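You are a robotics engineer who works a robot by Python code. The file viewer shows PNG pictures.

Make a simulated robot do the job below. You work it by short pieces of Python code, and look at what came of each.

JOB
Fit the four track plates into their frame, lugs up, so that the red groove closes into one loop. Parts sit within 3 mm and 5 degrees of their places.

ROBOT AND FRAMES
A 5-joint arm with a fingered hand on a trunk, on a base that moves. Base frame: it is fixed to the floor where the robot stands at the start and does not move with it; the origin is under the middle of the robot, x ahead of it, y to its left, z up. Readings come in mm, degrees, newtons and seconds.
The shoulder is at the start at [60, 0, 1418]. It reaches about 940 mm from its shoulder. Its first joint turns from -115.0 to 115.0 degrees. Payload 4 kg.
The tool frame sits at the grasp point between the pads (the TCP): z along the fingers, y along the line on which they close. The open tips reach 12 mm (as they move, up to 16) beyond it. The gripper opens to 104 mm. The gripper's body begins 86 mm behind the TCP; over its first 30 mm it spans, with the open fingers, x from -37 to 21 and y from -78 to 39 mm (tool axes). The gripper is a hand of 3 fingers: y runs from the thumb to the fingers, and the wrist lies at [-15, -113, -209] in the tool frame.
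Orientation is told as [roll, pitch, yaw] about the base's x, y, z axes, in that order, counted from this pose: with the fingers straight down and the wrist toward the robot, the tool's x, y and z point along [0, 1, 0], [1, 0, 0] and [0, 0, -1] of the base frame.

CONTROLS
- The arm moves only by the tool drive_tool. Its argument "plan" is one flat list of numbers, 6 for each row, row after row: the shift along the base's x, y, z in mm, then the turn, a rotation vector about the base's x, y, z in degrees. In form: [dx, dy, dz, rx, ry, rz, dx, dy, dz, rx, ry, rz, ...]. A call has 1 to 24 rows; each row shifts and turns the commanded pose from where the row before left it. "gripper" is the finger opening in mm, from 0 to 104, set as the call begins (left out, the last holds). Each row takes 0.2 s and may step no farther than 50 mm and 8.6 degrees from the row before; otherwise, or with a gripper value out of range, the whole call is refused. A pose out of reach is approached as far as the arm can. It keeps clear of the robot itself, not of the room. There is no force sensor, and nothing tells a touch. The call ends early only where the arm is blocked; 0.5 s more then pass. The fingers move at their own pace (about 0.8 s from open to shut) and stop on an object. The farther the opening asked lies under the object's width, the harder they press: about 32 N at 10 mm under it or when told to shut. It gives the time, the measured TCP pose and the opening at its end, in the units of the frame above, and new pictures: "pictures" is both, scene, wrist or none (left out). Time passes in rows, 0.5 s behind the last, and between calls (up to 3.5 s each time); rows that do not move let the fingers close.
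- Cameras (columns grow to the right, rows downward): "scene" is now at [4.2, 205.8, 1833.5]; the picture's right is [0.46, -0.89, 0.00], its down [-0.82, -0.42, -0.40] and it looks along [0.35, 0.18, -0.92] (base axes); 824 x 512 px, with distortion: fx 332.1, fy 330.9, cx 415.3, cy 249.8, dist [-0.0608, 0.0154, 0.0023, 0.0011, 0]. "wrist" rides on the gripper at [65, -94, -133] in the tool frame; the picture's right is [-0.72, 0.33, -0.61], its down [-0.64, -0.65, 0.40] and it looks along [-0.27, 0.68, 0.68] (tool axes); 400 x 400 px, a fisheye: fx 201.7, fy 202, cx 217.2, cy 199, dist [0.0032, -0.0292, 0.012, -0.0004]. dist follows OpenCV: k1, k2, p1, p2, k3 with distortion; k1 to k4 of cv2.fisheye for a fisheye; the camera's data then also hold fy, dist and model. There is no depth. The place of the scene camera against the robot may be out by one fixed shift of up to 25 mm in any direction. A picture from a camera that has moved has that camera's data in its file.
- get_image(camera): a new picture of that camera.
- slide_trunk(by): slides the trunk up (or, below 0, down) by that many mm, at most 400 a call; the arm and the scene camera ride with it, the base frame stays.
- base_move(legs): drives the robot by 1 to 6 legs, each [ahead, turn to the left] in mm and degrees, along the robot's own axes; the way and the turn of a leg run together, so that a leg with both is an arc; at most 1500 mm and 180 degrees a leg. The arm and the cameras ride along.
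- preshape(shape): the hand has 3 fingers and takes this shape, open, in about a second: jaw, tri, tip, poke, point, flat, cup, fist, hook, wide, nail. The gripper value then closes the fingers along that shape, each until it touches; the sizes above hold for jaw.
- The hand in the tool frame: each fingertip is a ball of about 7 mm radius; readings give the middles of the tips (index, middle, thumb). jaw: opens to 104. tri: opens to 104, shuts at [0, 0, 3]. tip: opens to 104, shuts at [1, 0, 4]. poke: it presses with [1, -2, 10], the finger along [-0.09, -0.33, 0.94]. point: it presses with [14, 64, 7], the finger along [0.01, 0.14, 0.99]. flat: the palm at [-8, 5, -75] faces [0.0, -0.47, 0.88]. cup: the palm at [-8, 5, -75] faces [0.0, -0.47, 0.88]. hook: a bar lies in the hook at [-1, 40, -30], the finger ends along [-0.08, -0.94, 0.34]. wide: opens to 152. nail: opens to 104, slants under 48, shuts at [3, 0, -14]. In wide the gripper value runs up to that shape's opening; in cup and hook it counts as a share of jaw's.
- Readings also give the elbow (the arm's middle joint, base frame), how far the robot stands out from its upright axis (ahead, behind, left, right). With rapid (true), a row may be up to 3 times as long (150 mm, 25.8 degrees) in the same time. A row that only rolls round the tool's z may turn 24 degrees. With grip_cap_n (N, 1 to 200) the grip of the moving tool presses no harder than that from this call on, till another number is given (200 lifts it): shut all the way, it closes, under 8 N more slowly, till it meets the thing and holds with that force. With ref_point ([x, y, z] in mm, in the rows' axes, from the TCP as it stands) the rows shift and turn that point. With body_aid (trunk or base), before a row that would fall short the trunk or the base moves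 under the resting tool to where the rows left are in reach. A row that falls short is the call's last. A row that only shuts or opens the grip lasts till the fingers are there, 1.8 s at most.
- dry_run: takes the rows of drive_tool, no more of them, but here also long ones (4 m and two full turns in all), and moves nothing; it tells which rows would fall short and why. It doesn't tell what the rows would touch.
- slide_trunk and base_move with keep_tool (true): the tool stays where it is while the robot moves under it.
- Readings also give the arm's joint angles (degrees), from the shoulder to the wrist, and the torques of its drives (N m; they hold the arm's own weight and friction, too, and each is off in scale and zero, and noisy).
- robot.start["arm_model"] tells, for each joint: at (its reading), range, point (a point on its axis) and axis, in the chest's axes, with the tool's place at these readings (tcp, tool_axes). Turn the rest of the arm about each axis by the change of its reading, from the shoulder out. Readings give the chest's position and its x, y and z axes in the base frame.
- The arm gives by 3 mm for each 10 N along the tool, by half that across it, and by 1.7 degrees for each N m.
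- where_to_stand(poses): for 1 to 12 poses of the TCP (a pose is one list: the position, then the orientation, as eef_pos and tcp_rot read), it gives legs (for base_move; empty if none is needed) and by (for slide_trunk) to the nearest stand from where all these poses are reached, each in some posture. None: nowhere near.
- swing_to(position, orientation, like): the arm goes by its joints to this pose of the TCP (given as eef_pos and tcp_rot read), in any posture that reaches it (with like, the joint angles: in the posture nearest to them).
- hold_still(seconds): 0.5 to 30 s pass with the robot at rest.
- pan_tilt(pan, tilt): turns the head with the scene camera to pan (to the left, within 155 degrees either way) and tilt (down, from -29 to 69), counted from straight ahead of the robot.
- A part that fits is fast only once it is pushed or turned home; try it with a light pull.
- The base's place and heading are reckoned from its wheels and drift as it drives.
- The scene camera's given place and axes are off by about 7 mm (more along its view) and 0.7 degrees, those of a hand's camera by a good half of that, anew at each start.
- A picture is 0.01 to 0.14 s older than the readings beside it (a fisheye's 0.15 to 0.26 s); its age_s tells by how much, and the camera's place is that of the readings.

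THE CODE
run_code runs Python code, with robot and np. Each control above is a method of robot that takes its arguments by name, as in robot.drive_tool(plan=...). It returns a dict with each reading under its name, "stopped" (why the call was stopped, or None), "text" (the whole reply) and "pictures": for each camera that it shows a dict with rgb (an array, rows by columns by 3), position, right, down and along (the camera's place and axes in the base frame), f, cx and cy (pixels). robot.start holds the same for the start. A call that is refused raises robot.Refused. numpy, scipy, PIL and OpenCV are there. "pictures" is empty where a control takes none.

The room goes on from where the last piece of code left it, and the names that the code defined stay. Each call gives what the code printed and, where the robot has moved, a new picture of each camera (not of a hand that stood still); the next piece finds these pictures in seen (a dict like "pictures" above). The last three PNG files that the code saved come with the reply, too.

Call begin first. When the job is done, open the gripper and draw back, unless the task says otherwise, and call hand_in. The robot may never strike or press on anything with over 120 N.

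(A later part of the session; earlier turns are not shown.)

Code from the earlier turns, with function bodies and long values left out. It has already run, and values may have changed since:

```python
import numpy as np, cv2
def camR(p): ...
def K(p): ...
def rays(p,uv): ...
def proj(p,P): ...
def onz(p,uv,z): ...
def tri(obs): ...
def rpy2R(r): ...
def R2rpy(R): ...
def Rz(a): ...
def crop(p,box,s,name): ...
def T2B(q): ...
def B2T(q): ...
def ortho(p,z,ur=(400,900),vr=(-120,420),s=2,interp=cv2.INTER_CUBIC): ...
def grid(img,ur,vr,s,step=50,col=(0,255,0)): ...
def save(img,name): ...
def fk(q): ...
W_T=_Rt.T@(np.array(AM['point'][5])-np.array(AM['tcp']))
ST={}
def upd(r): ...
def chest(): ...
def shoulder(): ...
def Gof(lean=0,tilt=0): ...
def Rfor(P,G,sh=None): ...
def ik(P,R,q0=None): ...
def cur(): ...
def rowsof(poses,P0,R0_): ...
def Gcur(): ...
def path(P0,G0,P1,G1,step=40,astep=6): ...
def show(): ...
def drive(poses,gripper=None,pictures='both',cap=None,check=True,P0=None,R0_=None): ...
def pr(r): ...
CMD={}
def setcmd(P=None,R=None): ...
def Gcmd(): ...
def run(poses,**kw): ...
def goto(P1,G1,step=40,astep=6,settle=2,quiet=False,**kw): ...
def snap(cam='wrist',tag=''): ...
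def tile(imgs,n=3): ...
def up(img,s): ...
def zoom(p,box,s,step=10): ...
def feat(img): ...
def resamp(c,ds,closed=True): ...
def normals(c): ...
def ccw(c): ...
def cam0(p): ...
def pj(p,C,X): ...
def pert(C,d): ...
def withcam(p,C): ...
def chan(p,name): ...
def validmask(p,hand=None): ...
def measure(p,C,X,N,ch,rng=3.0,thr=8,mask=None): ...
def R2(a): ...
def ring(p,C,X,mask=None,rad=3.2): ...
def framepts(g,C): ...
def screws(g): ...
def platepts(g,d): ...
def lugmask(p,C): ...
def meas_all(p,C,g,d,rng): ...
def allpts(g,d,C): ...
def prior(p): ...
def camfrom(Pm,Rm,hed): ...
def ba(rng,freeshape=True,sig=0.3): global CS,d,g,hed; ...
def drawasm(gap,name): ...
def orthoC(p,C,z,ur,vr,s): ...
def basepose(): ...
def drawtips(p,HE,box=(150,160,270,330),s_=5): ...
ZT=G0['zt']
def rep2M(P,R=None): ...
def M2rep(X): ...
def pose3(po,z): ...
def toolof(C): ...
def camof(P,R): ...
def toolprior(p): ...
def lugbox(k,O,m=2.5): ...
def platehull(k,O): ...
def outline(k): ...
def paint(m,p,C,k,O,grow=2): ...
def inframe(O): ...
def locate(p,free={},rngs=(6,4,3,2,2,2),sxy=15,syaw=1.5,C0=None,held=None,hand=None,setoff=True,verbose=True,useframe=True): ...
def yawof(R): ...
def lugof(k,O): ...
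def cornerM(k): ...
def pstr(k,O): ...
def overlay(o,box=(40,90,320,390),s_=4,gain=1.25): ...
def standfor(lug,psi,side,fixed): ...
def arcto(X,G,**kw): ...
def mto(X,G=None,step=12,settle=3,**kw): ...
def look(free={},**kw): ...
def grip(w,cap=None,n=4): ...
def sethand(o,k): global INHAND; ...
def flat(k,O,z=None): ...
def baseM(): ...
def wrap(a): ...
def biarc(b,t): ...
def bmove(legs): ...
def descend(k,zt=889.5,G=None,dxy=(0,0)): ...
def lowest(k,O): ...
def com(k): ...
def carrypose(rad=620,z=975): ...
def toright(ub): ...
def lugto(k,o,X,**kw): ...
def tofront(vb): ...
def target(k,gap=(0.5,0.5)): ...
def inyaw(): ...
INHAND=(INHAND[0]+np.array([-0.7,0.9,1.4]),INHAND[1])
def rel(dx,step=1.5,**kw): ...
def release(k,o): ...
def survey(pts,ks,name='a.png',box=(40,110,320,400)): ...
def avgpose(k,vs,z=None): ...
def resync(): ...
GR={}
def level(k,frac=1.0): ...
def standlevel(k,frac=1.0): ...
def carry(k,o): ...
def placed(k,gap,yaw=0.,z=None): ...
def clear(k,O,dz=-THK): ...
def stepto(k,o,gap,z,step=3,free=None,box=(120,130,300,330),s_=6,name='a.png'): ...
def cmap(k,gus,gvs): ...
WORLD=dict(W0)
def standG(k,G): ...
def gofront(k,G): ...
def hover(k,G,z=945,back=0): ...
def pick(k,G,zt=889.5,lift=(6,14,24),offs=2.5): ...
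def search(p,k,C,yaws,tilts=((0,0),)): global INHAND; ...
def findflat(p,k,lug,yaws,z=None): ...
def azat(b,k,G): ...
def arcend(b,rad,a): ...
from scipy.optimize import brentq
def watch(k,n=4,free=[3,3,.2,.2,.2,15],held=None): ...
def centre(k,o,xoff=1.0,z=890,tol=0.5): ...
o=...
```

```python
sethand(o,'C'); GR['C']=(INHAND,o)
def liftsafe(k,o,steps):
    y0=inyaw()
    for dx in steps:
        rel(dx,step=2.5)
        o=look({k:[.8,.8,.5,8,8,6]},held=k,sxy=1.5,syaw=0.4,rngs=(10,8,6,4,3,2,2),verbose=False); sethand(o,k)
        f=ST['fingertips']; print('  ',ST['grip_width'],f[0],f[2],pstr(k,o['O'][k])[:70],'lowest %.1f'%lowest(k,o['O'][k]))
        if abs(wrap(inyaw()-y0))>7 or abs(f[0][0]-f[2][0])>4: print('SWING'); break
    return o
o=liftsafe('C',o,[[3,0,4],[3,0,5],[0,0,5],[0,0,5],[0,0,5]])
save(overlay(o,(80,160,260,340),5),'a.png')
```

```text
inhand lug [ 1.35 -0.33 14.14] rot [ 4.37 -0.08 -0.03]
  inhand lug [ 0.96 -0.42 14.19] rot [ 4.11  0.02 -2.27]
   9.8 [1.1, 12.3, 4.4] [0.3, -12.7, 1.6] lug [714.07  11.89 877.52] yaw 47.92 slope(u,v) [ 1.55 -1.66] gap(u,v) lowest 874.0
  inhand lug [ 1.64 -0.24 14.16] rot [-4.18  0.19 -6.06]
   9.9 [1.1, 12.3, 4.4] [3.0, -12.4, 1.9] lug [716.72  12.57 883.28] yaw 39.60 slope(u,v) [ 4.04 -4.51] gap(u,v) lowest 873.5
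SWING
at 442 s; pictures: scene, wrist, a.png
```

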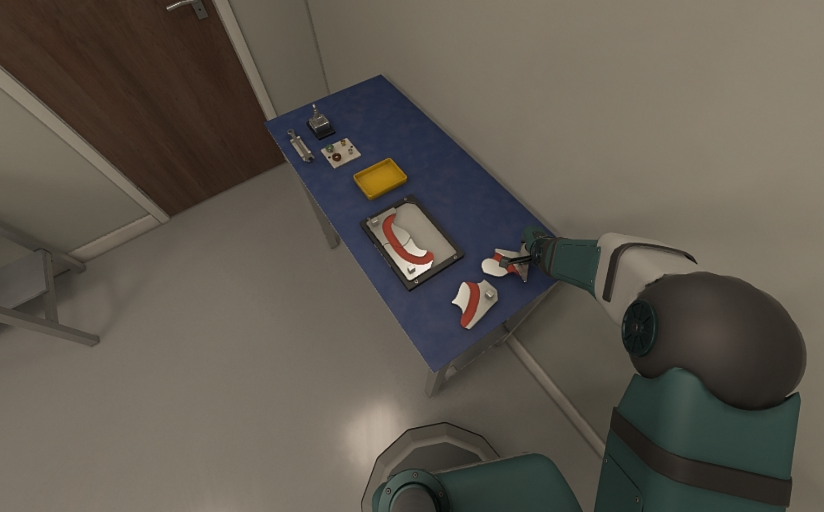

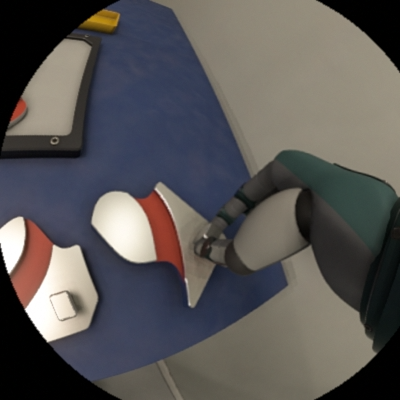

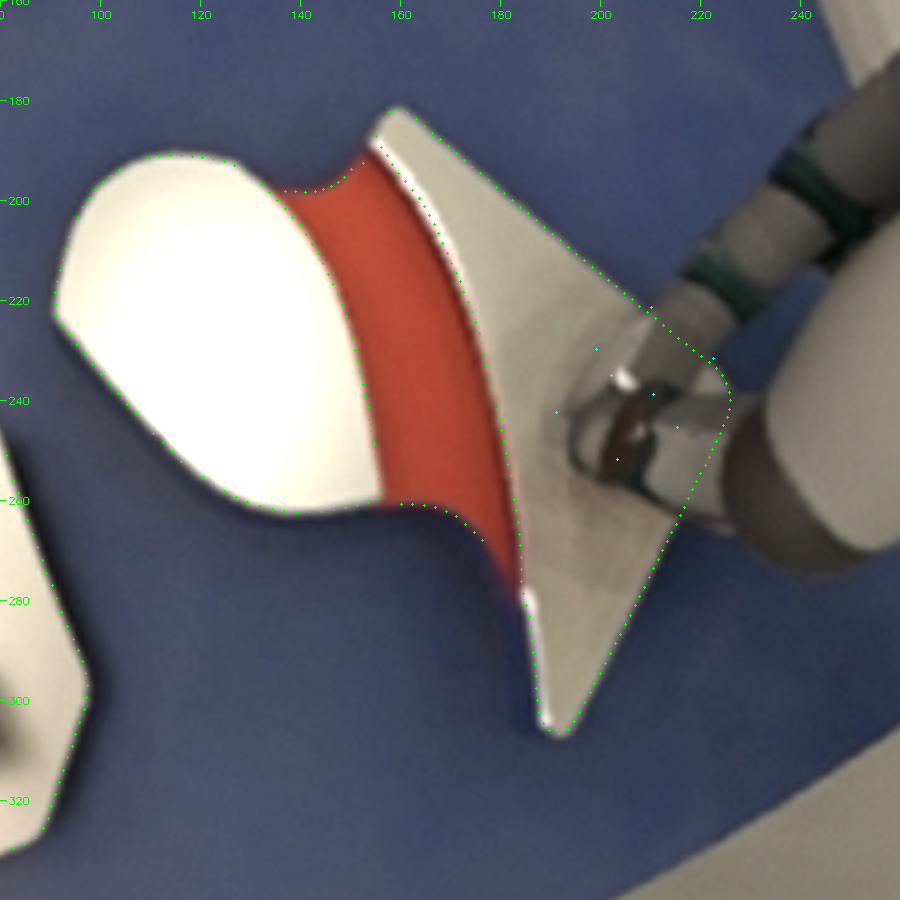

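```python
pp=[]
for i in range(10):
    upd(robot.hold_still(seconds=0.5)); pp.append(snap())
for p in pp:
    o=locate(p,{'C':[.8,.8,.5,8,8,10]},held='C',sxy=1.5,syaw=0.4,verbose=False,rngs=(12,10,8,6,4,3,2,2)); f=p['st']['fingertips']
    print(p['st']['t'],p['st']['grip_width'],f[0],f[2],pstr('C',o['O']['C'])[:70])
```

```text
442.1 9.9 [1.1, 12.3, 4.4] [2.1, -13.4, 1.3] lug [717.07  12.41 883.36] yaw 41.00 slope(u,v) [ 4.19 -4.71] gap(u,v)
442.6 9.9 [1.1, 12.3, 4.4] [2.1, -13.4, 1.3] lug [717.09  12.41 883.39] yaw 41.14 slope(u,v) [ 4.24 -4.74] gap(u,v)
443.1 9.9 [1.1, 12.3, 4.4] [2.1, -13.4, 1.3] lug [717.09  12.37 883.38] yaw 41.16 slope(u,v) [ 4.17 -4.67] gap(u,v)
443.7 10.1 [1.1, 12.3, 4.4] [2.1, -13.4, 1.3] lug [717.2   12.16 883.37] yaw 42.03 slope(u,v) [ 4.37 -4.54] gap(u,v)
444.2 10.1 [1.1, 12.3, 4.4] [2.1, -13.4, 1.3] lug [717.22  12.16 883.37] yaw 42.05 slope(u,v) [ 4.32 -4.56] gap(u,v)
444.7 10.1 [1.1, 12.3, 4.4] [2.1, -13.4, 1.3] lug [717.18  12.14 883.43] yaw 42.02 slope(u,v) [ 4.38 -4.6 ] gap(u,v)
445.2 9.8 [1.1, 12.3, 4.4] [-0.1, -13.4, 2.1] lug [717.4   12.03 883.32] yaw 43.06 slope(u,v) [ 4.6  -4.43] gap(u,v)
445.7 9.7 [1.1, 12.3, 4.4] [-0.1, -13.4, 2.1] lug [717.83  11.62 883.13] yaw 47.78 slope(u,v) [ 5.15 -3.98] gap(u,v)
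446.2 9.7 [1.1, 12.3, 4.4] [-0.1, -13.4, 2.1] lug [717.9   11.69 883.11] yaw 48.07 slope(u,v) [ 5.19 -3.93] gap(u,v)
446.7 9.7 [1.1, 12.3, 4.4] [-0.1, -13.4, 2.1] lug [717.89  11.64 883.15] yaw 48.05 slope(u,v) [ 5.17 -3.89] gap(u,v)
at 447 s; pictures: scene, wrist
```

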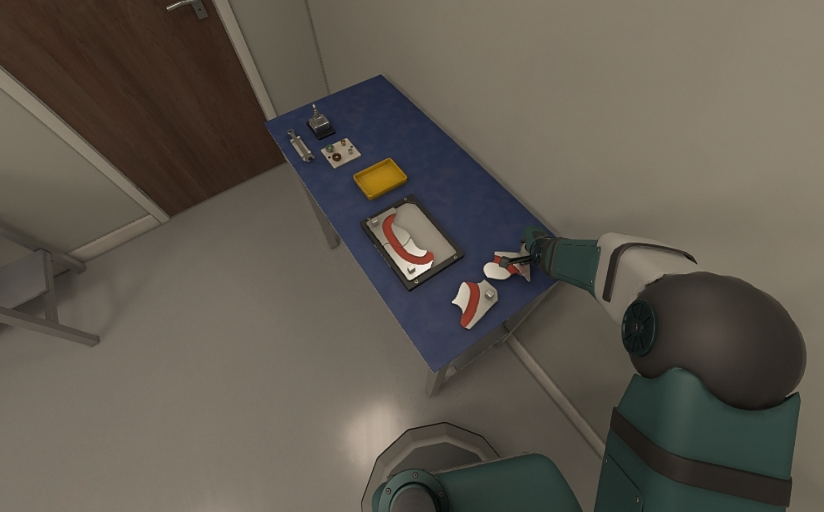

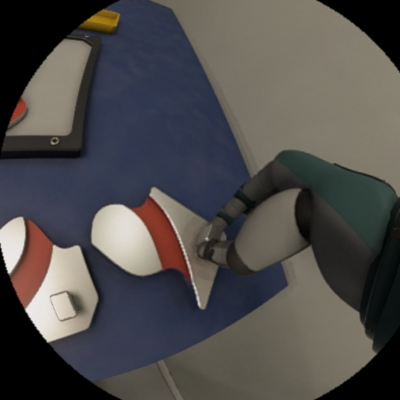

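```python
rel([0,0,-8.5],step=3); grip(40,n=4)
WORLD['C']=flat('C',o['O']['C'])
o=look({'C':[3,3,.2,.1,.1,8]},sxy=1.5,syaw=.4,rngs=(12,10,8,6,4,3,2,2)); WORLD['C']=flat('C',o['O']['C'])
def leanof(G): return np.degrees(np.arcsin(G[2,0]))
def square(k,o,base_off,dpsi=0.):
    want=yawof(WORLD[k][1])+base_off+dpsi; G=Gcmd(); pG=lambda G: np.degrees(np.arctan2(G[1,1],G[0,1]))
    tgt=pG(G)+wrap(want-o['psi']); l=brentq(lambda l: pG(Gof(l))-tgt,-25,25); print('   lean',l)
    goto(CMD['P'],Gof(l),astep=2,pictures='none',quiet=True); return look(sxy=1.5,syaw=.4,verbose=False)
o=square('C',o,0,-0.5); o=centre('C',o,1.0,889.3); print(o['psi'],yawof(WORLD['C'][1]))
grip(24); grip(0,cap=200,n=6)
o=watch('C',8); sethand(o,'C')
```

```text
grip 40.3 [[0.3, 27.2, 3.6], [-9.4, -4.5, -47.7], [-0.2, -28.3, 2.7]]
  fit {None: (127, 0.13), 'C': (198, 0.25), 'D': (121, 0.1)}
  tool M [717.05  10.76 888.89] psi 43.58 zaxis [ 0. -0. -1.] vs prior [-0.88 -0.33  1.86] [-0.12 -0.08 -0.21] sd [0.31 0.24 0.19 0.09 0.12 0.04]
   C lug [716.06  10.86 874.82] yaw 48.50 slope(u,v) [0.03 0.02] gap(u,v) [-141.48 -110.43] sd [0.14 0.21 0.18 0.09 0.1  0.17]
   lean -3.2242177772788385
   centre err [ 0.77  0.58 -0.06]
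   centre err [ 0.78  0.58 -0.09]
   centre err [-0.18 -0.91 -0.31]
   centre err [-0.52  0.36  0.95]
48.045776808764316 48.34448585596723
grip 25.3 [[0.4, 18.9, 3.9], [-8.7, -4.6, -47.2], [0.0, -19.5, 2.8]]
grip 10.6 [[0.6, 12.0, 3.7], [-9.0, -3.8, -55.7], [-1.1, -13.2, 2.0]]
   461.8 10.6 [0.6, 12.0, 3.7] [-1.1, -13.2, 2.0] lug [715.65  10.01 874.82] yaw 51.14 slope(u,v) [0.05 0.08] gap(u,v) [-140.
   462.3 10.6 [0.6, 12.0, 3.7] [-1.1, -13.2, 2.0] lug [715.67  10.05 874.81] yaw 51.16 slope(u,v) [0.06 0.08] gap(u,v) [-140.
   462.9 10.5 [1.0, 11.1, 3.3] [-0.4, -14.4, 2.1] lug [715.68  10.07 874.82] yaw 51.19 slope(u,v) [0.05 0.09] gap(u,v) [-140.
   463.4 10.5 [1.0, 11.1, 3.3] [-0.4, -14.4, 2.1] lug [715.68  10.39 874.81] yaw 51.19 slope(u,v) [0.04 0.1 ] gap(u,v) [-140.
   463.9 10.5 [1.0, 11.1, 3.3] [-0.4, -14.4, 2.1] lug [715.67  10.36 874.81] yaw 51.18 slope(u,v) [0.05 0.1 ] gap(u,v) [-140.
   464.4 10.5 [1.0, 11.1, 3.3] [0.8, -13.4, 2.5] lug [715.67  10.42 874.8 ] yaw 51.14 slope(u,v) [0.09 0.09] gap(u,v) [-140.
   464.9 10.5 [1.0, 11.1, 3.3] [0.8, -13.4, 2.5] lug [715.21  10.81 874.8 ] yaw 49.02 slope(u,v) [0.07 0.09] gap(u,v) [-140.
   465.4 10.5 [1.0, 11.1, 3.3] [0.8, -13.4, 2.5] lug [715.17  10.76 874.81] yaw 48.82 slope(u,v) [0.06 0.1 ] gap(u,v) [-140.
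  inhand lug [ 2.51 -0.98 13.72] rot [ 0.58 -0.11  0.02]
at 465 s; pictures: scene, wrist
```

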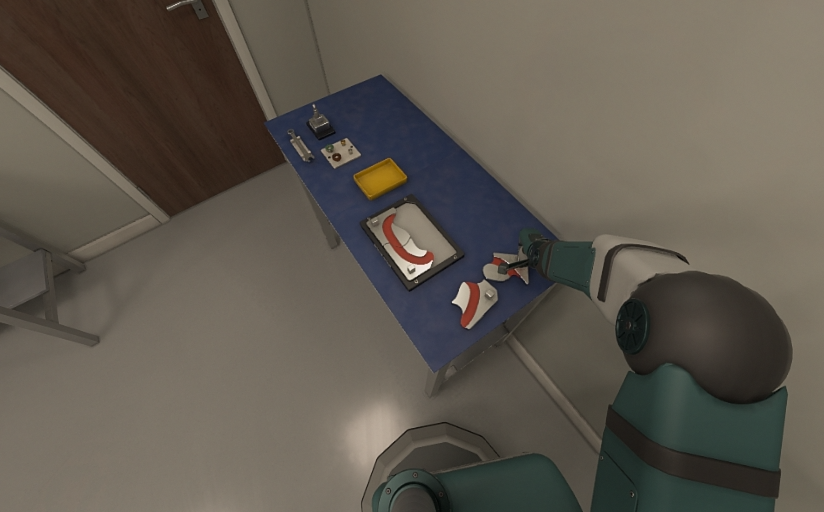

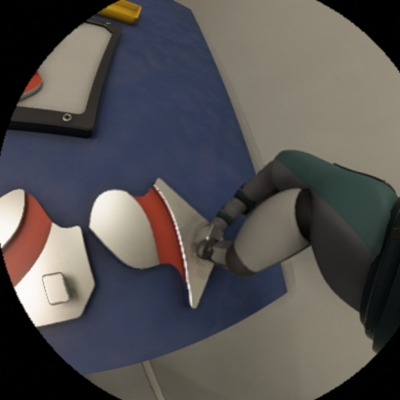

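```python
GR['C']=(INHAND,o)
o=liftsafe('C',o,[[1,0,4],[1,0,5],[0,0,5],[0,0,5],[0,0,5]])
save(overlay(o,(80,160,260,340),5),'a.png')
```

```text
inhand lug [ 2.64 -0.82 13.91] rot [-3.58 -0.31 -2.29]
   10.6 [1.0, 11.1, 3.3] [2.2, -12.4, 1.9] lug [716.52  11.09 877.65] yaw 44.67 slope(u,v) [ 1.91 -1.3 ] gap(u,v) lowest 873.8
  inhand lug [ 2.34 -0.66 13.97] rot [-6.82 -0.37 -5.48]
   10.6 [1.0, 11.1, 3.3] [3.1, -13.0, 1.9] lug [718.19  10.78 882.79] yaw 41.43 slope(u,v) [ 4.32 -3.38] gap(u,v) lowest 873.7
SWING
at 469 s; pictures: scene, wrist, a.png
```

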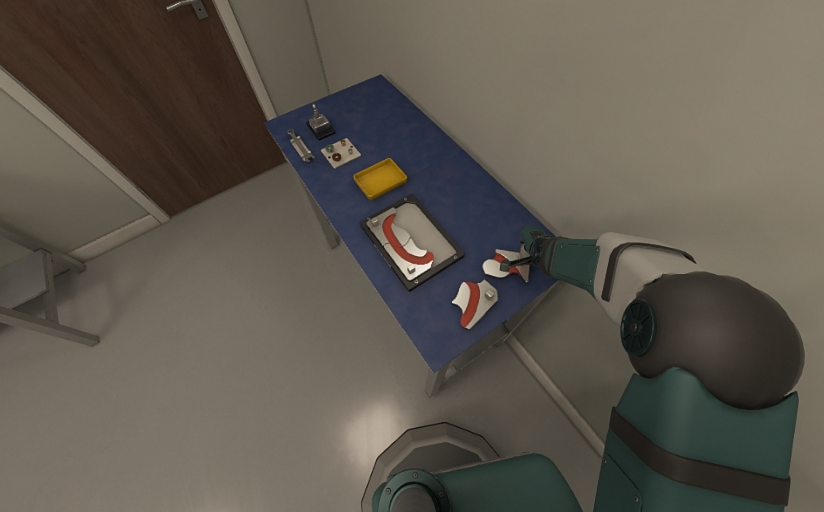

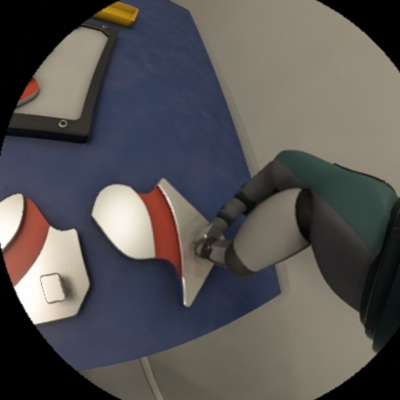

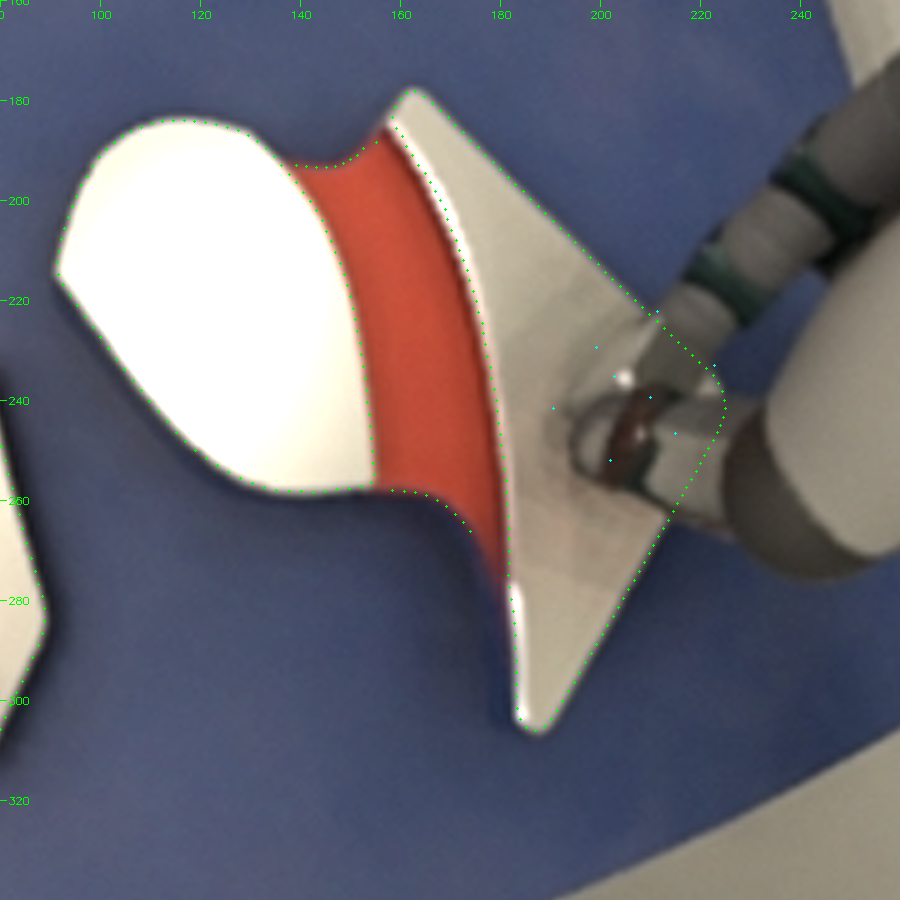

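```python
def watchh(k,n,dt=0.7,stop=11):
    for i in range(n):
        upd(robot.hold_still(seconds=dt)); p=snap()
        o=locate(p,{k:[.8,.8,.5,8,8,10]},held=k,sxy=1.5,syaw=0.4,verbose=False,rngs=(12,10,8,6,4,3,2,2)); f=p['st']['fingertips']
        P,R=o['tool']; O=o['O'][k]; globals()['INHAND']=(R.T@(O[0]-P),R.T@O[1])
        print(p['st']['t'],p['st']['grip_width'],f[0],f[2],pstr(k,O)[:66],'low %.1f'%lowest(k,O),'in',R.T@(lugof(k,O)-P))
        if abs(f[0][0]-f[2][0])>5: print('SWING'); break
    return o
o=watchh('C',12)
```

```text
469.5 10.5 [1.0, 11.1, 3.3] [0.5, -13.1, 1.6] lug [718.65  10.55 882.89] yaw 42.49 slope(u,v) [ 4.51 -3.61] gap( low 873.3 in [ 1.89 -0.58 13.97]
470.2 10.5 [1.0, 11.1, 3.3] [0.5, -13.1, 1.6] lug [719.08  10.26 882.91] yaw 44.20 slope(u,v) [ 4.59 -3.97] gap( low 873.0 in [ 1.37 -0.51 14.  ]
470.9 10.5 [1.0, 11.1, 3.3] [0.5, -13.1, 1.6] lug [719.1   10.24 882.84] yaw 44.29 slope(u,v) [ 4.48 -3.82] gap( low 873.2 in [ 1.34 -0.51 14.07]
471.6 10.5 [1.0, 11.1, 3.3] [0.5, -13.1, 1.6] lug [719.11  10.28 882.83] yaw 44.26 slope(u,v) [ 4.57 -3.9 ] gap( low 873.0 in [ 1.36 -0.47 14.07]
472.3 10.5 [1.0, 11.1, 3.3] [0.5, -13.1, 1.6] lug [719.13  10.31 882.82] yaw 44.29 slope(u,v) [ 4.54 -3.9 ] gap( low 873.0 in [ 1.37 -0.43 14.08]
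473.0 10.5 [1.0, 11.1, 3.3] [0.5, -13.1, 1.6] lug [719.13  10.31 882.75] yaw 44.28 slope(u,v) [ 4.5  -3.92] gap( low 873.0 in [ 1.37 -0.43 14.09]
473.7 10.4 [1.0, 11.1, 3.3] [-5.8, -12.2, 1.1] lug [721.57   7.93 883.53] yaw 64.41 slope(u,v) [ 5.08 -6.45] gap( low 873.5 in [-2.25 -0.67 13.69]
SWING
at 474 s; pictures: scene, wrist
```

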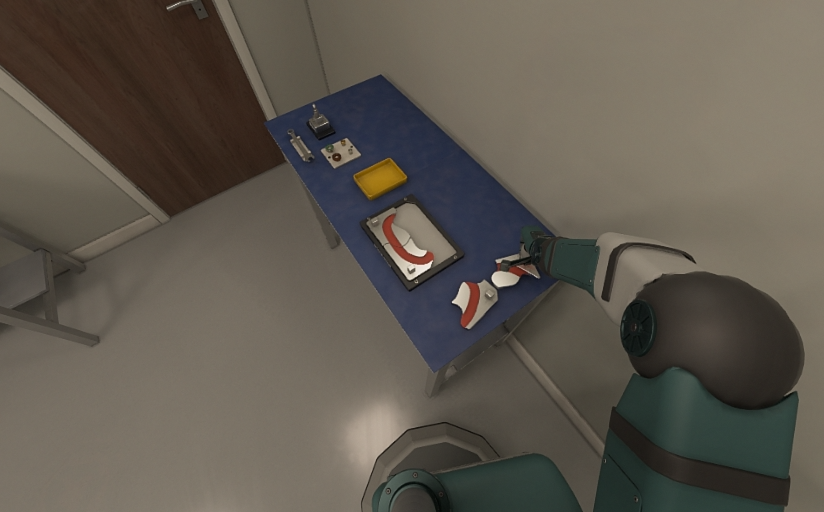

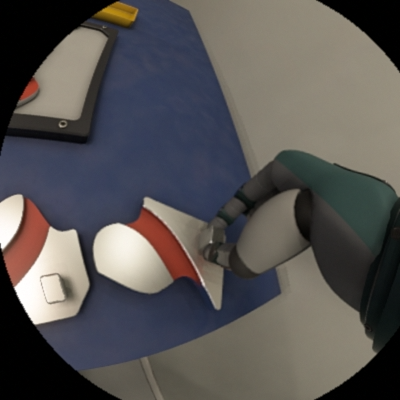

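```python
poses=path(CMD['P'],Gcmd(),CMD['P']+[0,0,-8.5],Gcmd(),3); run(poses+poses[-1:]*3,gripper=0,cap=14,pictures='none'); print(ST['fingertips'],ST['grip_width'])
robot.hold_still(seconds=0.5); p=snap()
o=findflat(p,'C',[719,10],range(30,80,10))
o=watch('C',8); WORLD['C']=flat('C',o['O']['C']); sethand(o,'C')
```

```text
[[1.0, 11.1, 3.3], [-9.5, -3.4, -58.1], [1.9, -14.7, 1.2]] 12.2
162 lug [716.32  11.7  874.91] yaw 42.41 slope(u,v) [-0. -0.] gap(u,v) [-141.75 -112.96]
   476.1 12.2 [1.0, 11.1, 3.3] [1.8, -13.8, 1.9] lug [716.35  11.63 874.85] yaw 42.38 slope(u,v) [0.09 0.05] gap(u,v) [-141.
   476.6 12.2 [1.0, 11.1, 3.3] [1.8, -13.8, 1.9] lug [716.38  11.64 874.87] yaw 42.39 slope(u,v) [0.08 0.04] gap(u,v) [-141.
   477.1 12.2 [1.0, 11.1, 3.3] [1.8, -13.8, 1.9] lug [716.35  11.61 874.87] yaw 42.35 slope(u,v) [0.09 0.03] gap(u,v) [-141.
   477.7 12.2 [1.0, 11.1, 3.3] [1.8, -13.8, 1.9] lug [716.76  11.5  874.87] yaw 42.80 slope(u,v) [0.08 0.01] gap(u,v) [-142.
   478.2 12.2 [1.0, 11.1, 3.3] [1.8, -13.8, 1.9] lug [716.76  11.48 874.87] yaw 42.81 slope(u,v) [0.07 0.03] gap(u,v) [-142.
   478.7 12.4 [1.0, 11.1, 3.3] [1.3, -13.8, 2.5] lug [716.77  11.45 874.88] yaw 42.84 slope(u,v) [0.06 0.02] gap(u,v) [-142.
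   479.2 12.5 [1.0, 11.1, 3.3] [1.3, -13.8, 2.5] lug [717.07  10.86 874.91] yaw 45.15 slope(u,v) [0.04 0.02] gap(u,v) [-142.
   479.7 12.5 [1.0, 11.1, 3.3] [1.3, -13.8, 2.5] lug [717.05  10.88 874.92] yaw 45.18 slope(u,v) [0.04 0.03] gap(u,v) [-142.
  inhand lug [ 2.31 -1.19 14.37] rot [-2.98 -0.05 -0.01]
at 480 s; pictures: scene, wrist
```

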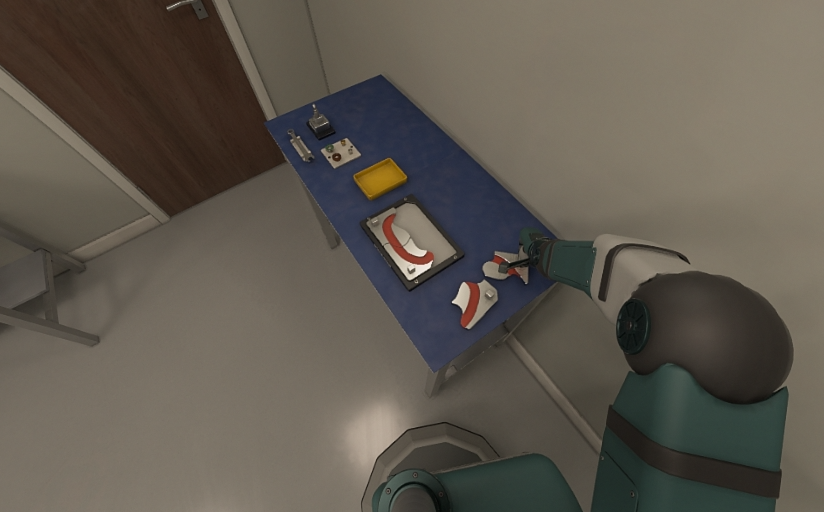

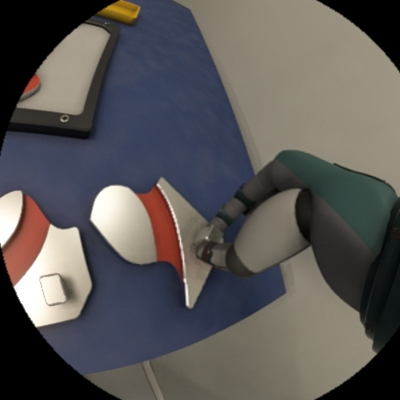

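```python
def liftsafe(k,o,steps,untilfree=None):
    for dx in steps:
        rel(dx,step=3)
        o=look({k:[1.5,1.5,.8,10,10,8]},held=k,sxy=1.5,syaw=0.4,rngs=(14,12,10,8,6,4,3,2,2),verbose=False); sethand(o,k)
        f=ST['fingertips']; low=lowest(k,o['O'][k]); print('  ',ST['grip_width'],f[0],f[2],pstr(k,o['O'][k])[:70],'lowest %.1f'%low)
        if abs(f[0][0]-f[2][0])>4.5: print('SWING'); break
        if untilfree and low>untilfree: break
    return o
o=liftsafe('C',o,[[0,0,7]]*6,880)
save(overlay(o,(80,160,260,340),5),'a.png')
```

```text
inhand lug [ 1.22 -1.33 14.33] rot [-0.65  0.19 -4.69]
   12.5 [1.0, 11.1, 3.3] [-0.5, -14.0, 2.1] lug [717.97   9.04 881.  ] yaw 47.51 slope(u,v) [ 3.36 -3.28] gap(u,v) lowest 873.6
  inhand lug [ 0.34 -1.09 14.53] rot [-0.2  -0.22 -9.63]
   12.3 [1.0, 11.1, 3.3] [-0.5, -14.0, 2.1] lug [718.8    7.93 888.68] yaw 48.02 slope(u,v) [ 7.28 -6.25] gap(u,v) lowest 873.3
  inhand lug [ 0.01 -1.33 14.22] rot [ -2.07  -0.81 -13.78]
   12.4 [1.0, 11.1, 3.3] [0.7, -15.1, 1.9] lug [718.69   8.95 895.5 ] yaw 46.40 slope(u,v) [10.7  -8.52] gap(u,v) lowest 873.2
  inhand lug [-1.2  -1.39 13.84] rot [ -1.31  -1.15 -18.88]
   12.5 [1.0, 11.1, 3.3] [0.7, -15.1, 1.9] lug [718.19   8.13 903.11] yaw 47.37 slope(u,v) [ 14.56 -11.53] gap(u, lowest 872.9
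  inhand lug [-2.09 -1.19 13.8 ] rot [ -1.01  -1.32 -22.74]
   12.5 [1.0, 11.1, 3.3] [0.7, -15.1, 1.9] lug [720.32   7.75 910.32] yaw 47.80 slope(u,v) [ 17.35 -13.81] gap(u, lowest 874.3
  inhand lug [-2.18 -1.11 13.82] rot [ -0.91  -1.43 -23.05]
   12.5 [1.0, 11.1, 3.3] [0.7, -15.1, 1.9] lug [720.54   7.17 916.42] yaw 47.91 slope(u,v) [ 17.63 -13.94] gap(u, lowest 879.9
at 491 s; pictures: scene, wrist, a.png
```

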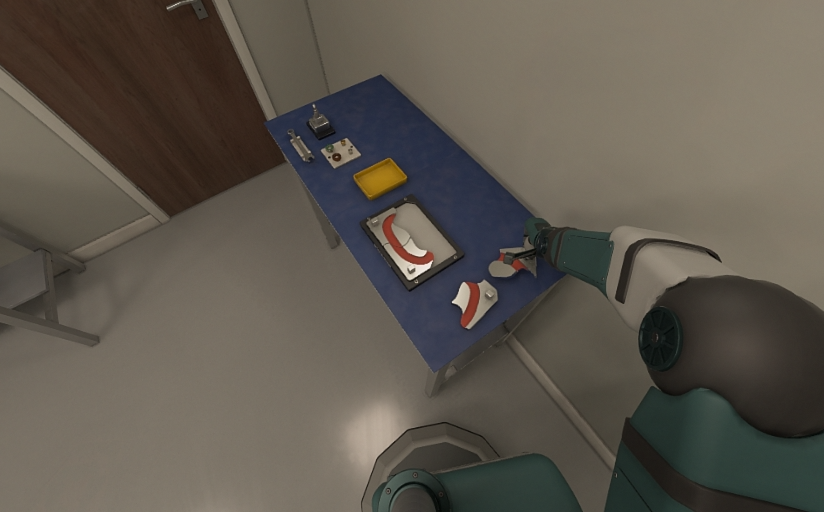

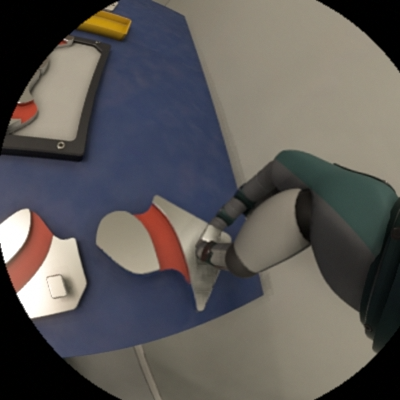

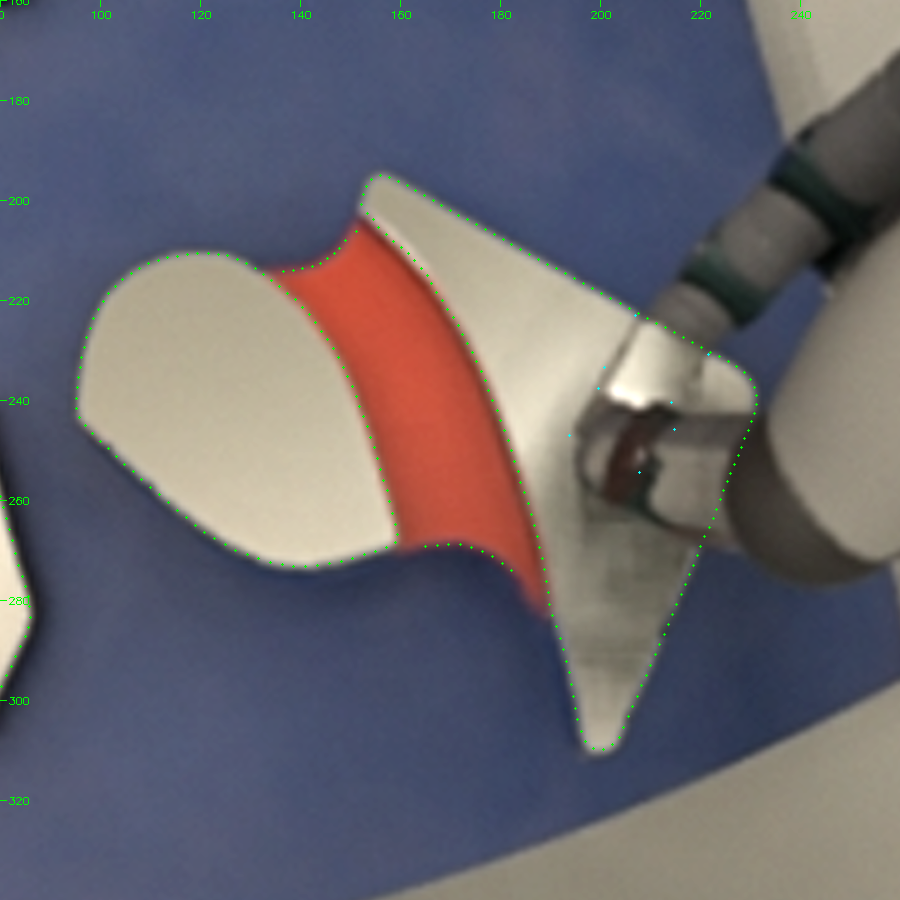

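```python
GC=Gcmd()
rel([0,10,55],step=6); print(ST['grip_width'],ST['fingertips'])
arcto(carrypose(620,985),GC,step=12,pictures='none'); print(ST['fingertips'])
b=baseM(); turn=-90-b[2]; rad=(b[0]-14)/(1+np.sin(np.radians(b[2]))); print(rad)
bmove([[float(rad*np.radians(turn)),float(turn)]]); print(ST['grip_width'],ST['fingertips'])
bmove(biarc(baseM(),[10,235,-90])); print(ST['grip_width'],ST['fingertips'])
arcto(M2rep([715,20,965]),GC,step=12,pictures='none')
o=look({'C':[1.5,1.5,.8,10,10,6]},held='C',sxy=20,syaw=2,rngs=(16,14,12,10,8,6,4,3,2,2)); sethand(o,'C'); print(lowest('C',o['O']['C']))
save(overlay(o,(0,0,400,400),3),'a.png')
```

```text
12.5 [[1.0, 11.1, 3.3], [-9.5, -3.4, -58.1], [0.7, -15.1, 1.9]]
t 498.6 T [526.67 159.71 981.1 ] yaz 70.20 rpy [-3.3, -0.1, 93.2] grip 12.5 q [-90.3, 42.4, 99.1, 1.2, -5.5] stopped None
[[1.0, 11.1, 3.3], [-9.5, -3.4, -58.1], [0.7, -15.1, 1.9]]
345.23238644770004
base M [ 23.15 -98.26 -91.56] stopped None cmd-vs-read [0.91 1.12 2.4 ] stands [286.0, 286.0, 663.0, 326.0]
12.5 [[1.0, 11.1, 3.3], [-9.5, -3.4, -58.1], [1.2, -14.5, 2.4]]
base M [ 11.3  228.9  -89.66] stopped None cmd-vs-read [-1.61  0.26  3.8 ] stands [286.0, 286.0, 663.0, 326.0]
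12.5 [[1.0, 11.1, 3.3], [-9.5, -3.4, -58.1], [-0.2, -14.0, 1.2]]
t 508.3 T [727.72  41.89 966.7 ] yaz -8.80 rpy [-3.2, -0.2, 14.2] grip 12.8 q [-76.9, 57.4, 71.5, 13.8, -5.4] stopped None
  fit {None: (34, 0.11), 'C': (200, 0.19), 'D': (177, 0.09)}
  tool M [710.82  22.85 966.43] psi -9.28 zaxis [-0.01 -0.06 -1.  ] vs prior [-3.05  3.84  2.24] [-0.13 -0.03 -0.69] sd [0.73 0.68 0.54 0.17 0.19 0.08]
   C lug [709.6   18.93 953.31] yaw -5.86 slope(u,v) [ -0.68 -30.93] gap(u,v) [-122.93 -125.25] sd [0.38 0.58 0.76 0.57 0.51 0.42]
  inhand lug [-3.29 -0.61 13.34] rot [  1.12  -4.32 -32.43]
902.7140051023528
at 509 s; pictures: scene, wrist, a.png
```

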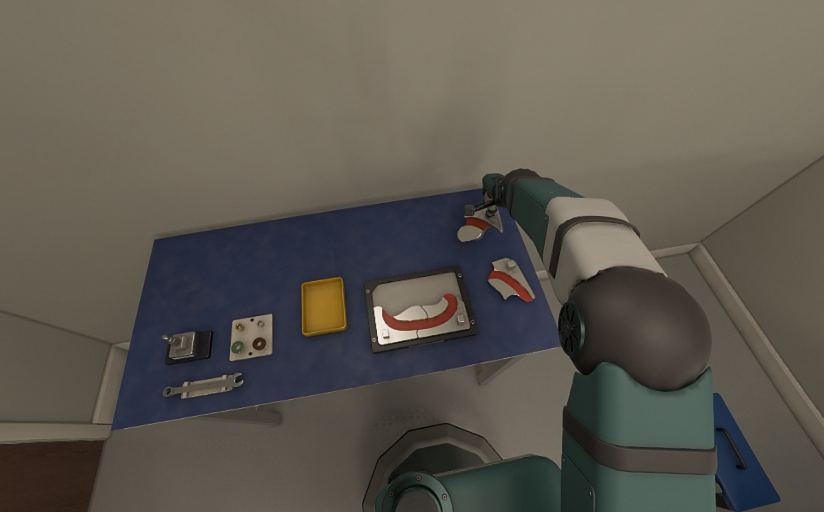

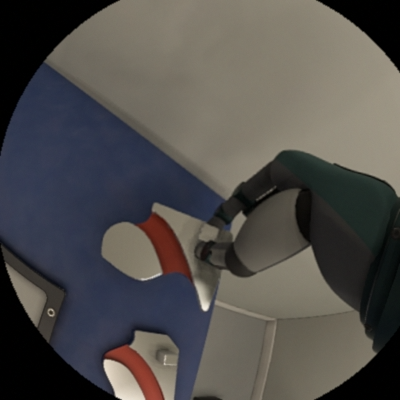

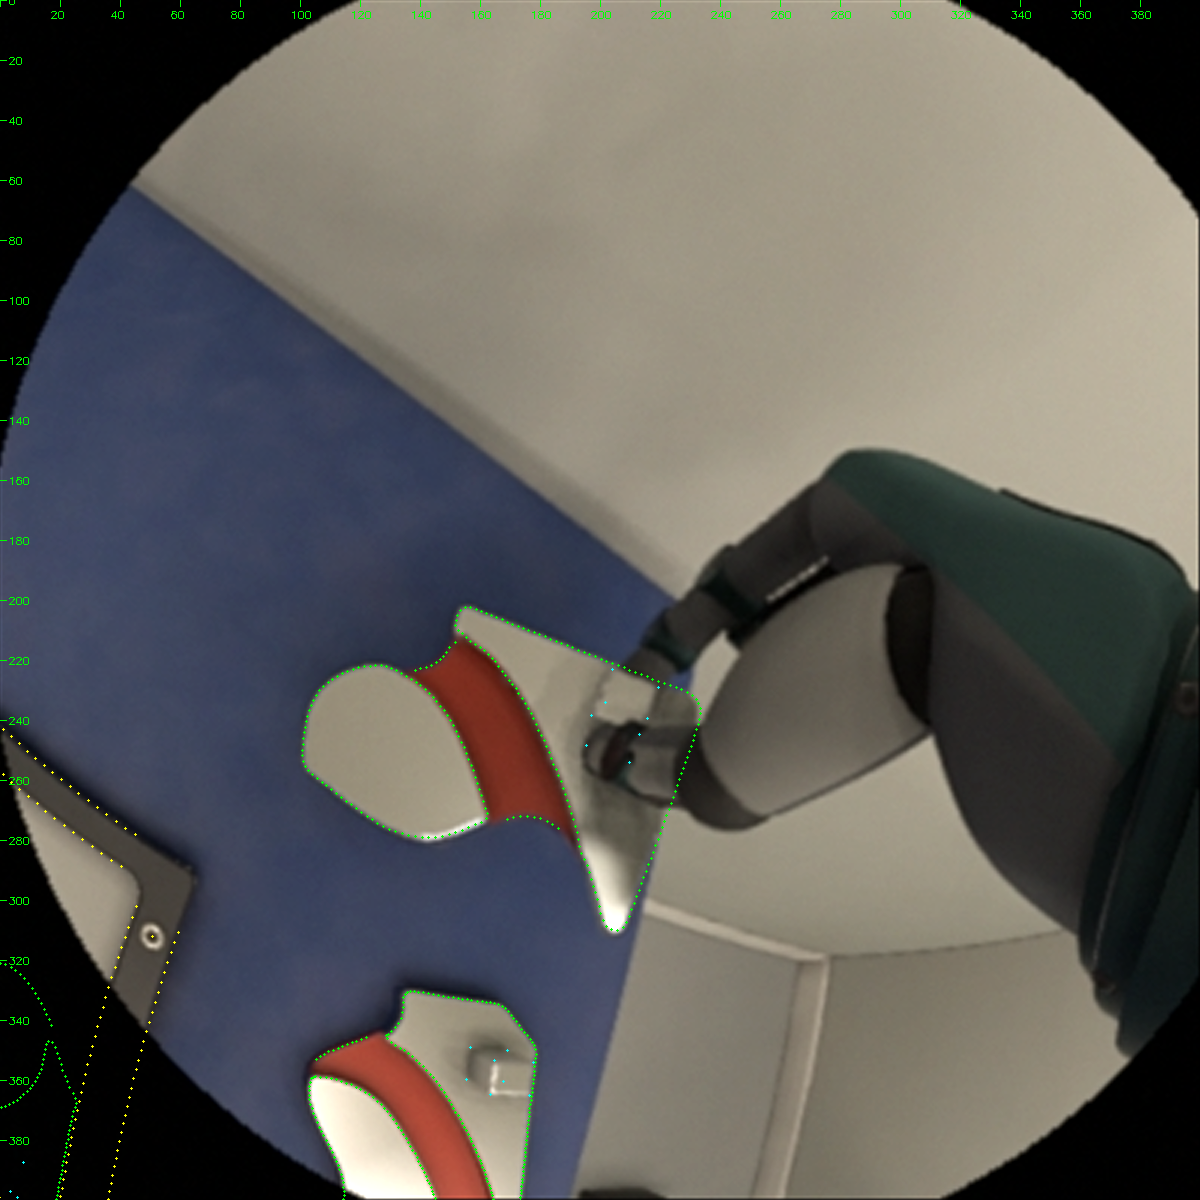

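```python
def laydown(k,o,L,th0,left,zflat=ZT,press=0.5):
    P=o['tool'][0]; low=lowest(k,o['O'][k]); h=21.
    hx=lambda t:L*np.cos(t)-h*np.sin(t); hz=lambda t:L*np.sin(t)+h*np.cos(t); t0=np.radians(th0)
    zend=zflat+14.3-press; P0=P.copy(); P0[2]=zend+hz(t0)-h
    pts=[P+(P0-P)*s for s in np.linspace(0,1,max(2,int((P[2]-P0[2])/5)))[1:]]
    pts+=[P0+np.r_[-np.array(left)*(hx(t)-hx(t0)),hz(t)-hz(t0)] for t in np.linspace(t0,0,int(th0/2)+2)[1:]]
    G=Gcmd(); poses=[(M2rep(x),Rfor(M2rep(x),G)) for x in pts]; return run(poses+poses[-1:]*3,pictures='none')
rel([4,18,0],step=6); o=look({'C':[1.5,1.5,.8,10,10,6]},held='C',sxy=3,syaw=.5,verbose=False)
laydown('C',o,97,32,[0.16,0.99]); print(ST['grip_width'],ST['fingertips'])
robot.hold_still(seconds=0.5); p=snap(); o=findflat(p,'C',[711,14],(-20,-10,0))
grip(40,n=4); rel([0,0,50],step=8)
o=look({'C':[3,3,.2,.1,.1,6]},sxy=2,syaw=.4); WORLD['C']=flat('C',o['O']['C']); save(overlay(o),'a.png')
```

```text
12.1 [[1.0, 9.4, 4.2], [-9.5, -3.4, -58.1], [0.8, -14.7, 2.7]]
202 lug [709.66  16.11 874.91] yaw -11.50 slope(u,v) [-0.  0.] gap(u,v) [-120.79 -133.5 ]
grip 40.2 [[0.5, 27.7, 4.3], [-8.0, -3.9, -47.7], [0.5, -28.1, 3.4]]
  fit {None: (16, 0.27), 'C': (233, 0.19), 'D': (148, 0.13)}
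  tool M [710.51  13.02 937.92] psi -9.80 zaxis [-0.01 -0.06 -1.  ] vs prior [-0.28  0.    1.28] [-0.06 -0.09 -0.13] sd [0.55 0.55 0.39 0.16 0.14 0.13]
   C lug [709.82  17.21 874.81] yaw -11.36 slope(u,v) [0.04 0.01] gap(u,v) [-121.02 -132.35] sd [0.25 0.36 0.19 0.1  0.1  0.22]
at 521 s; pictures: scene, wrist, a.png
```

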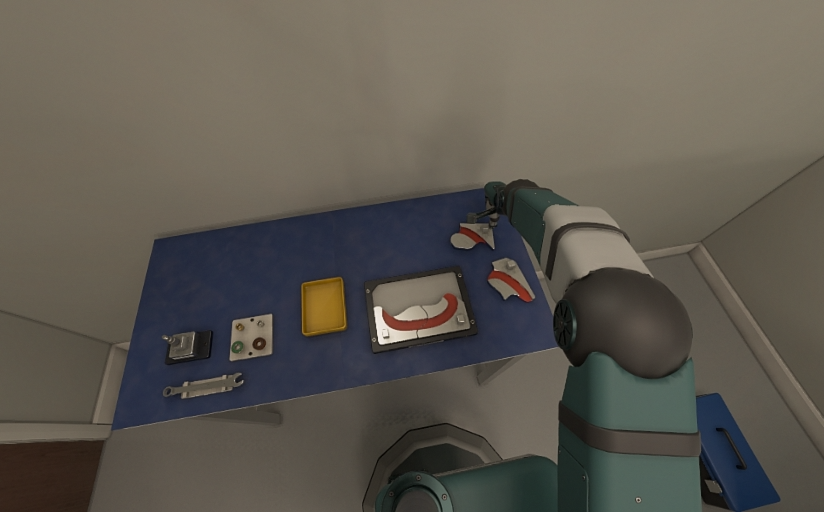

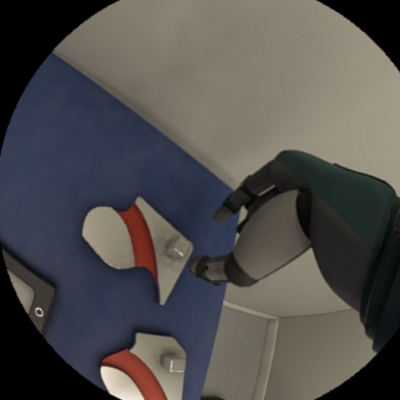

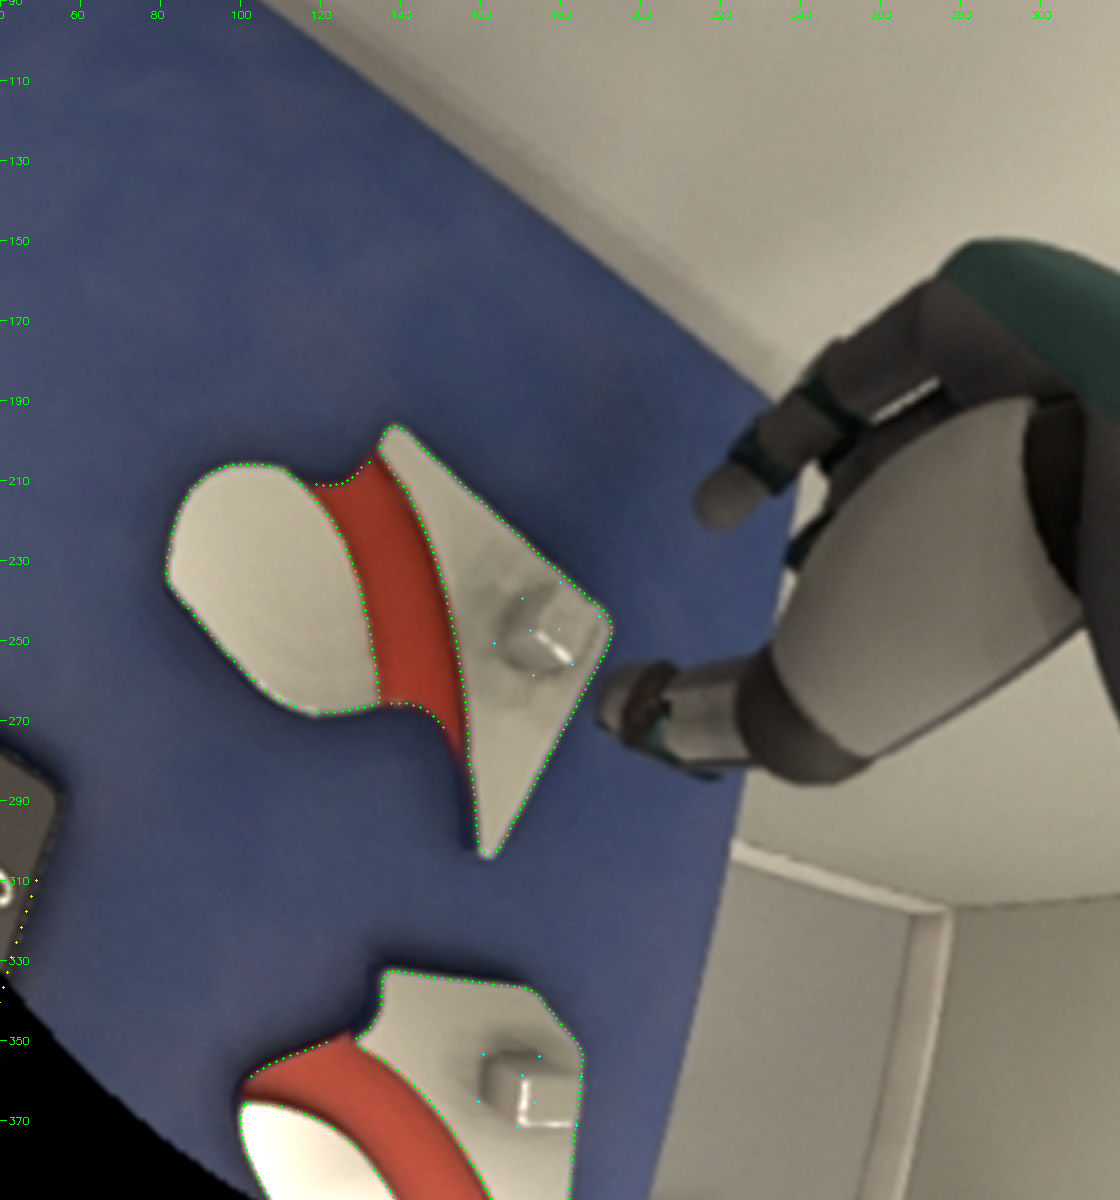

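```python
GP=Gof(-13)
def standR(k,G,dpsi=0):
    psi=wrap(yawof(WORLD[k][1])+90+dpsi); az=psi-np.degrees(np.arctan2(G[1,1],G[0,1])); W=lugof(k,WORLD[k])+Rz(az)@G@W_T
    sh=rep2M(shoulder()); return W[0]-(W[1]-sh[1])/np.tan(np.radians(az))-sh[0],az
rel([0,0,35],step=15); arcto(carrypose(560),Gof(),step=25,pictures='none')
bmove(biarc(baseM(),[12,-100,-90])); bmove(toright(400)[:1])
o=look(sxy=20,syaw=2,rngs=(16,14,12,10,8,6,4,3,2,2)); print(baseM())
du,az=standR('C',GP); print(du,az); bmove([[float(du),0]])
o=hover('C',GP); save(overlay(o,(0,0,400,400),3),'a.png')
```

```text
t 525.8 T [584.59 206.83 970.5 ] yaz -0.20 rpy [0.2, -0.1, 22.8] grip 40.1 q [-89.9, 37.2, 112.5, -6.7, 0.1] stopped None
base M [ 10.72 -94.17 -89.71] stopped None cmd-vs-read [0.35 0.48 2.8 ] stands [286.0, 286.0, 611.0, 326.0]
base M [ 355.29 -431.14    1.49] stopped None cmd-vs-read [-0.56  0.68  4.7 ] stands [286.0, 286.0, 611.0, 326.0]
  fit {None: (102, 0.22), 'A': (82, 0.3), 'C': (187, 0.15), 'D': (187, 0.13)}
  tool M [390.91 122.97 970.06] psi 91.35 zaxis [ 0.  0. -1.] vs prior [ 0.99 -4.98  1.01] [ 0.17 -0.17  0.08] sd [0.44 0.73 0.59 0.11 0.08 0.07]
[ 357.5  -435.91    1.58]
50.281385598621114 61.85070958476571
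base M [ 408.42 -438.8     1.38] stopped None cmd-vs-read [ 2.19 -1.05  1.4 ] stands [286.0, 286.0, 611.0, 326.0]
t 538.4 T [730.21  42.13 948.2 ] yaz 78.50 rpy [-13.1, -0.2, 101.5] grip 40.1 q [-60.0, 36.1, 122.3, -17.6, -21.1] stopped None
  fit {None: (156, 0.22), 'A': (207, 0.23), 'B': (13, 0.71), 'C': (241, 0.18), 'D': (192, 0.09)}
  tool M [713.84  17.8  949.25] psi 78.21 zaxis [ 0.23 -0.04 -0.97] vs prior [1.02 0.63 4.64] [ 0.04 -0.33 -0.06] sd [0.29 0.23 0.25 0.07 0.07 0.03]
base [ 411.21 -437.4     1.22] want psi 78.47828824715293
at 539 s; pictures: scene, wrist, a.png
```

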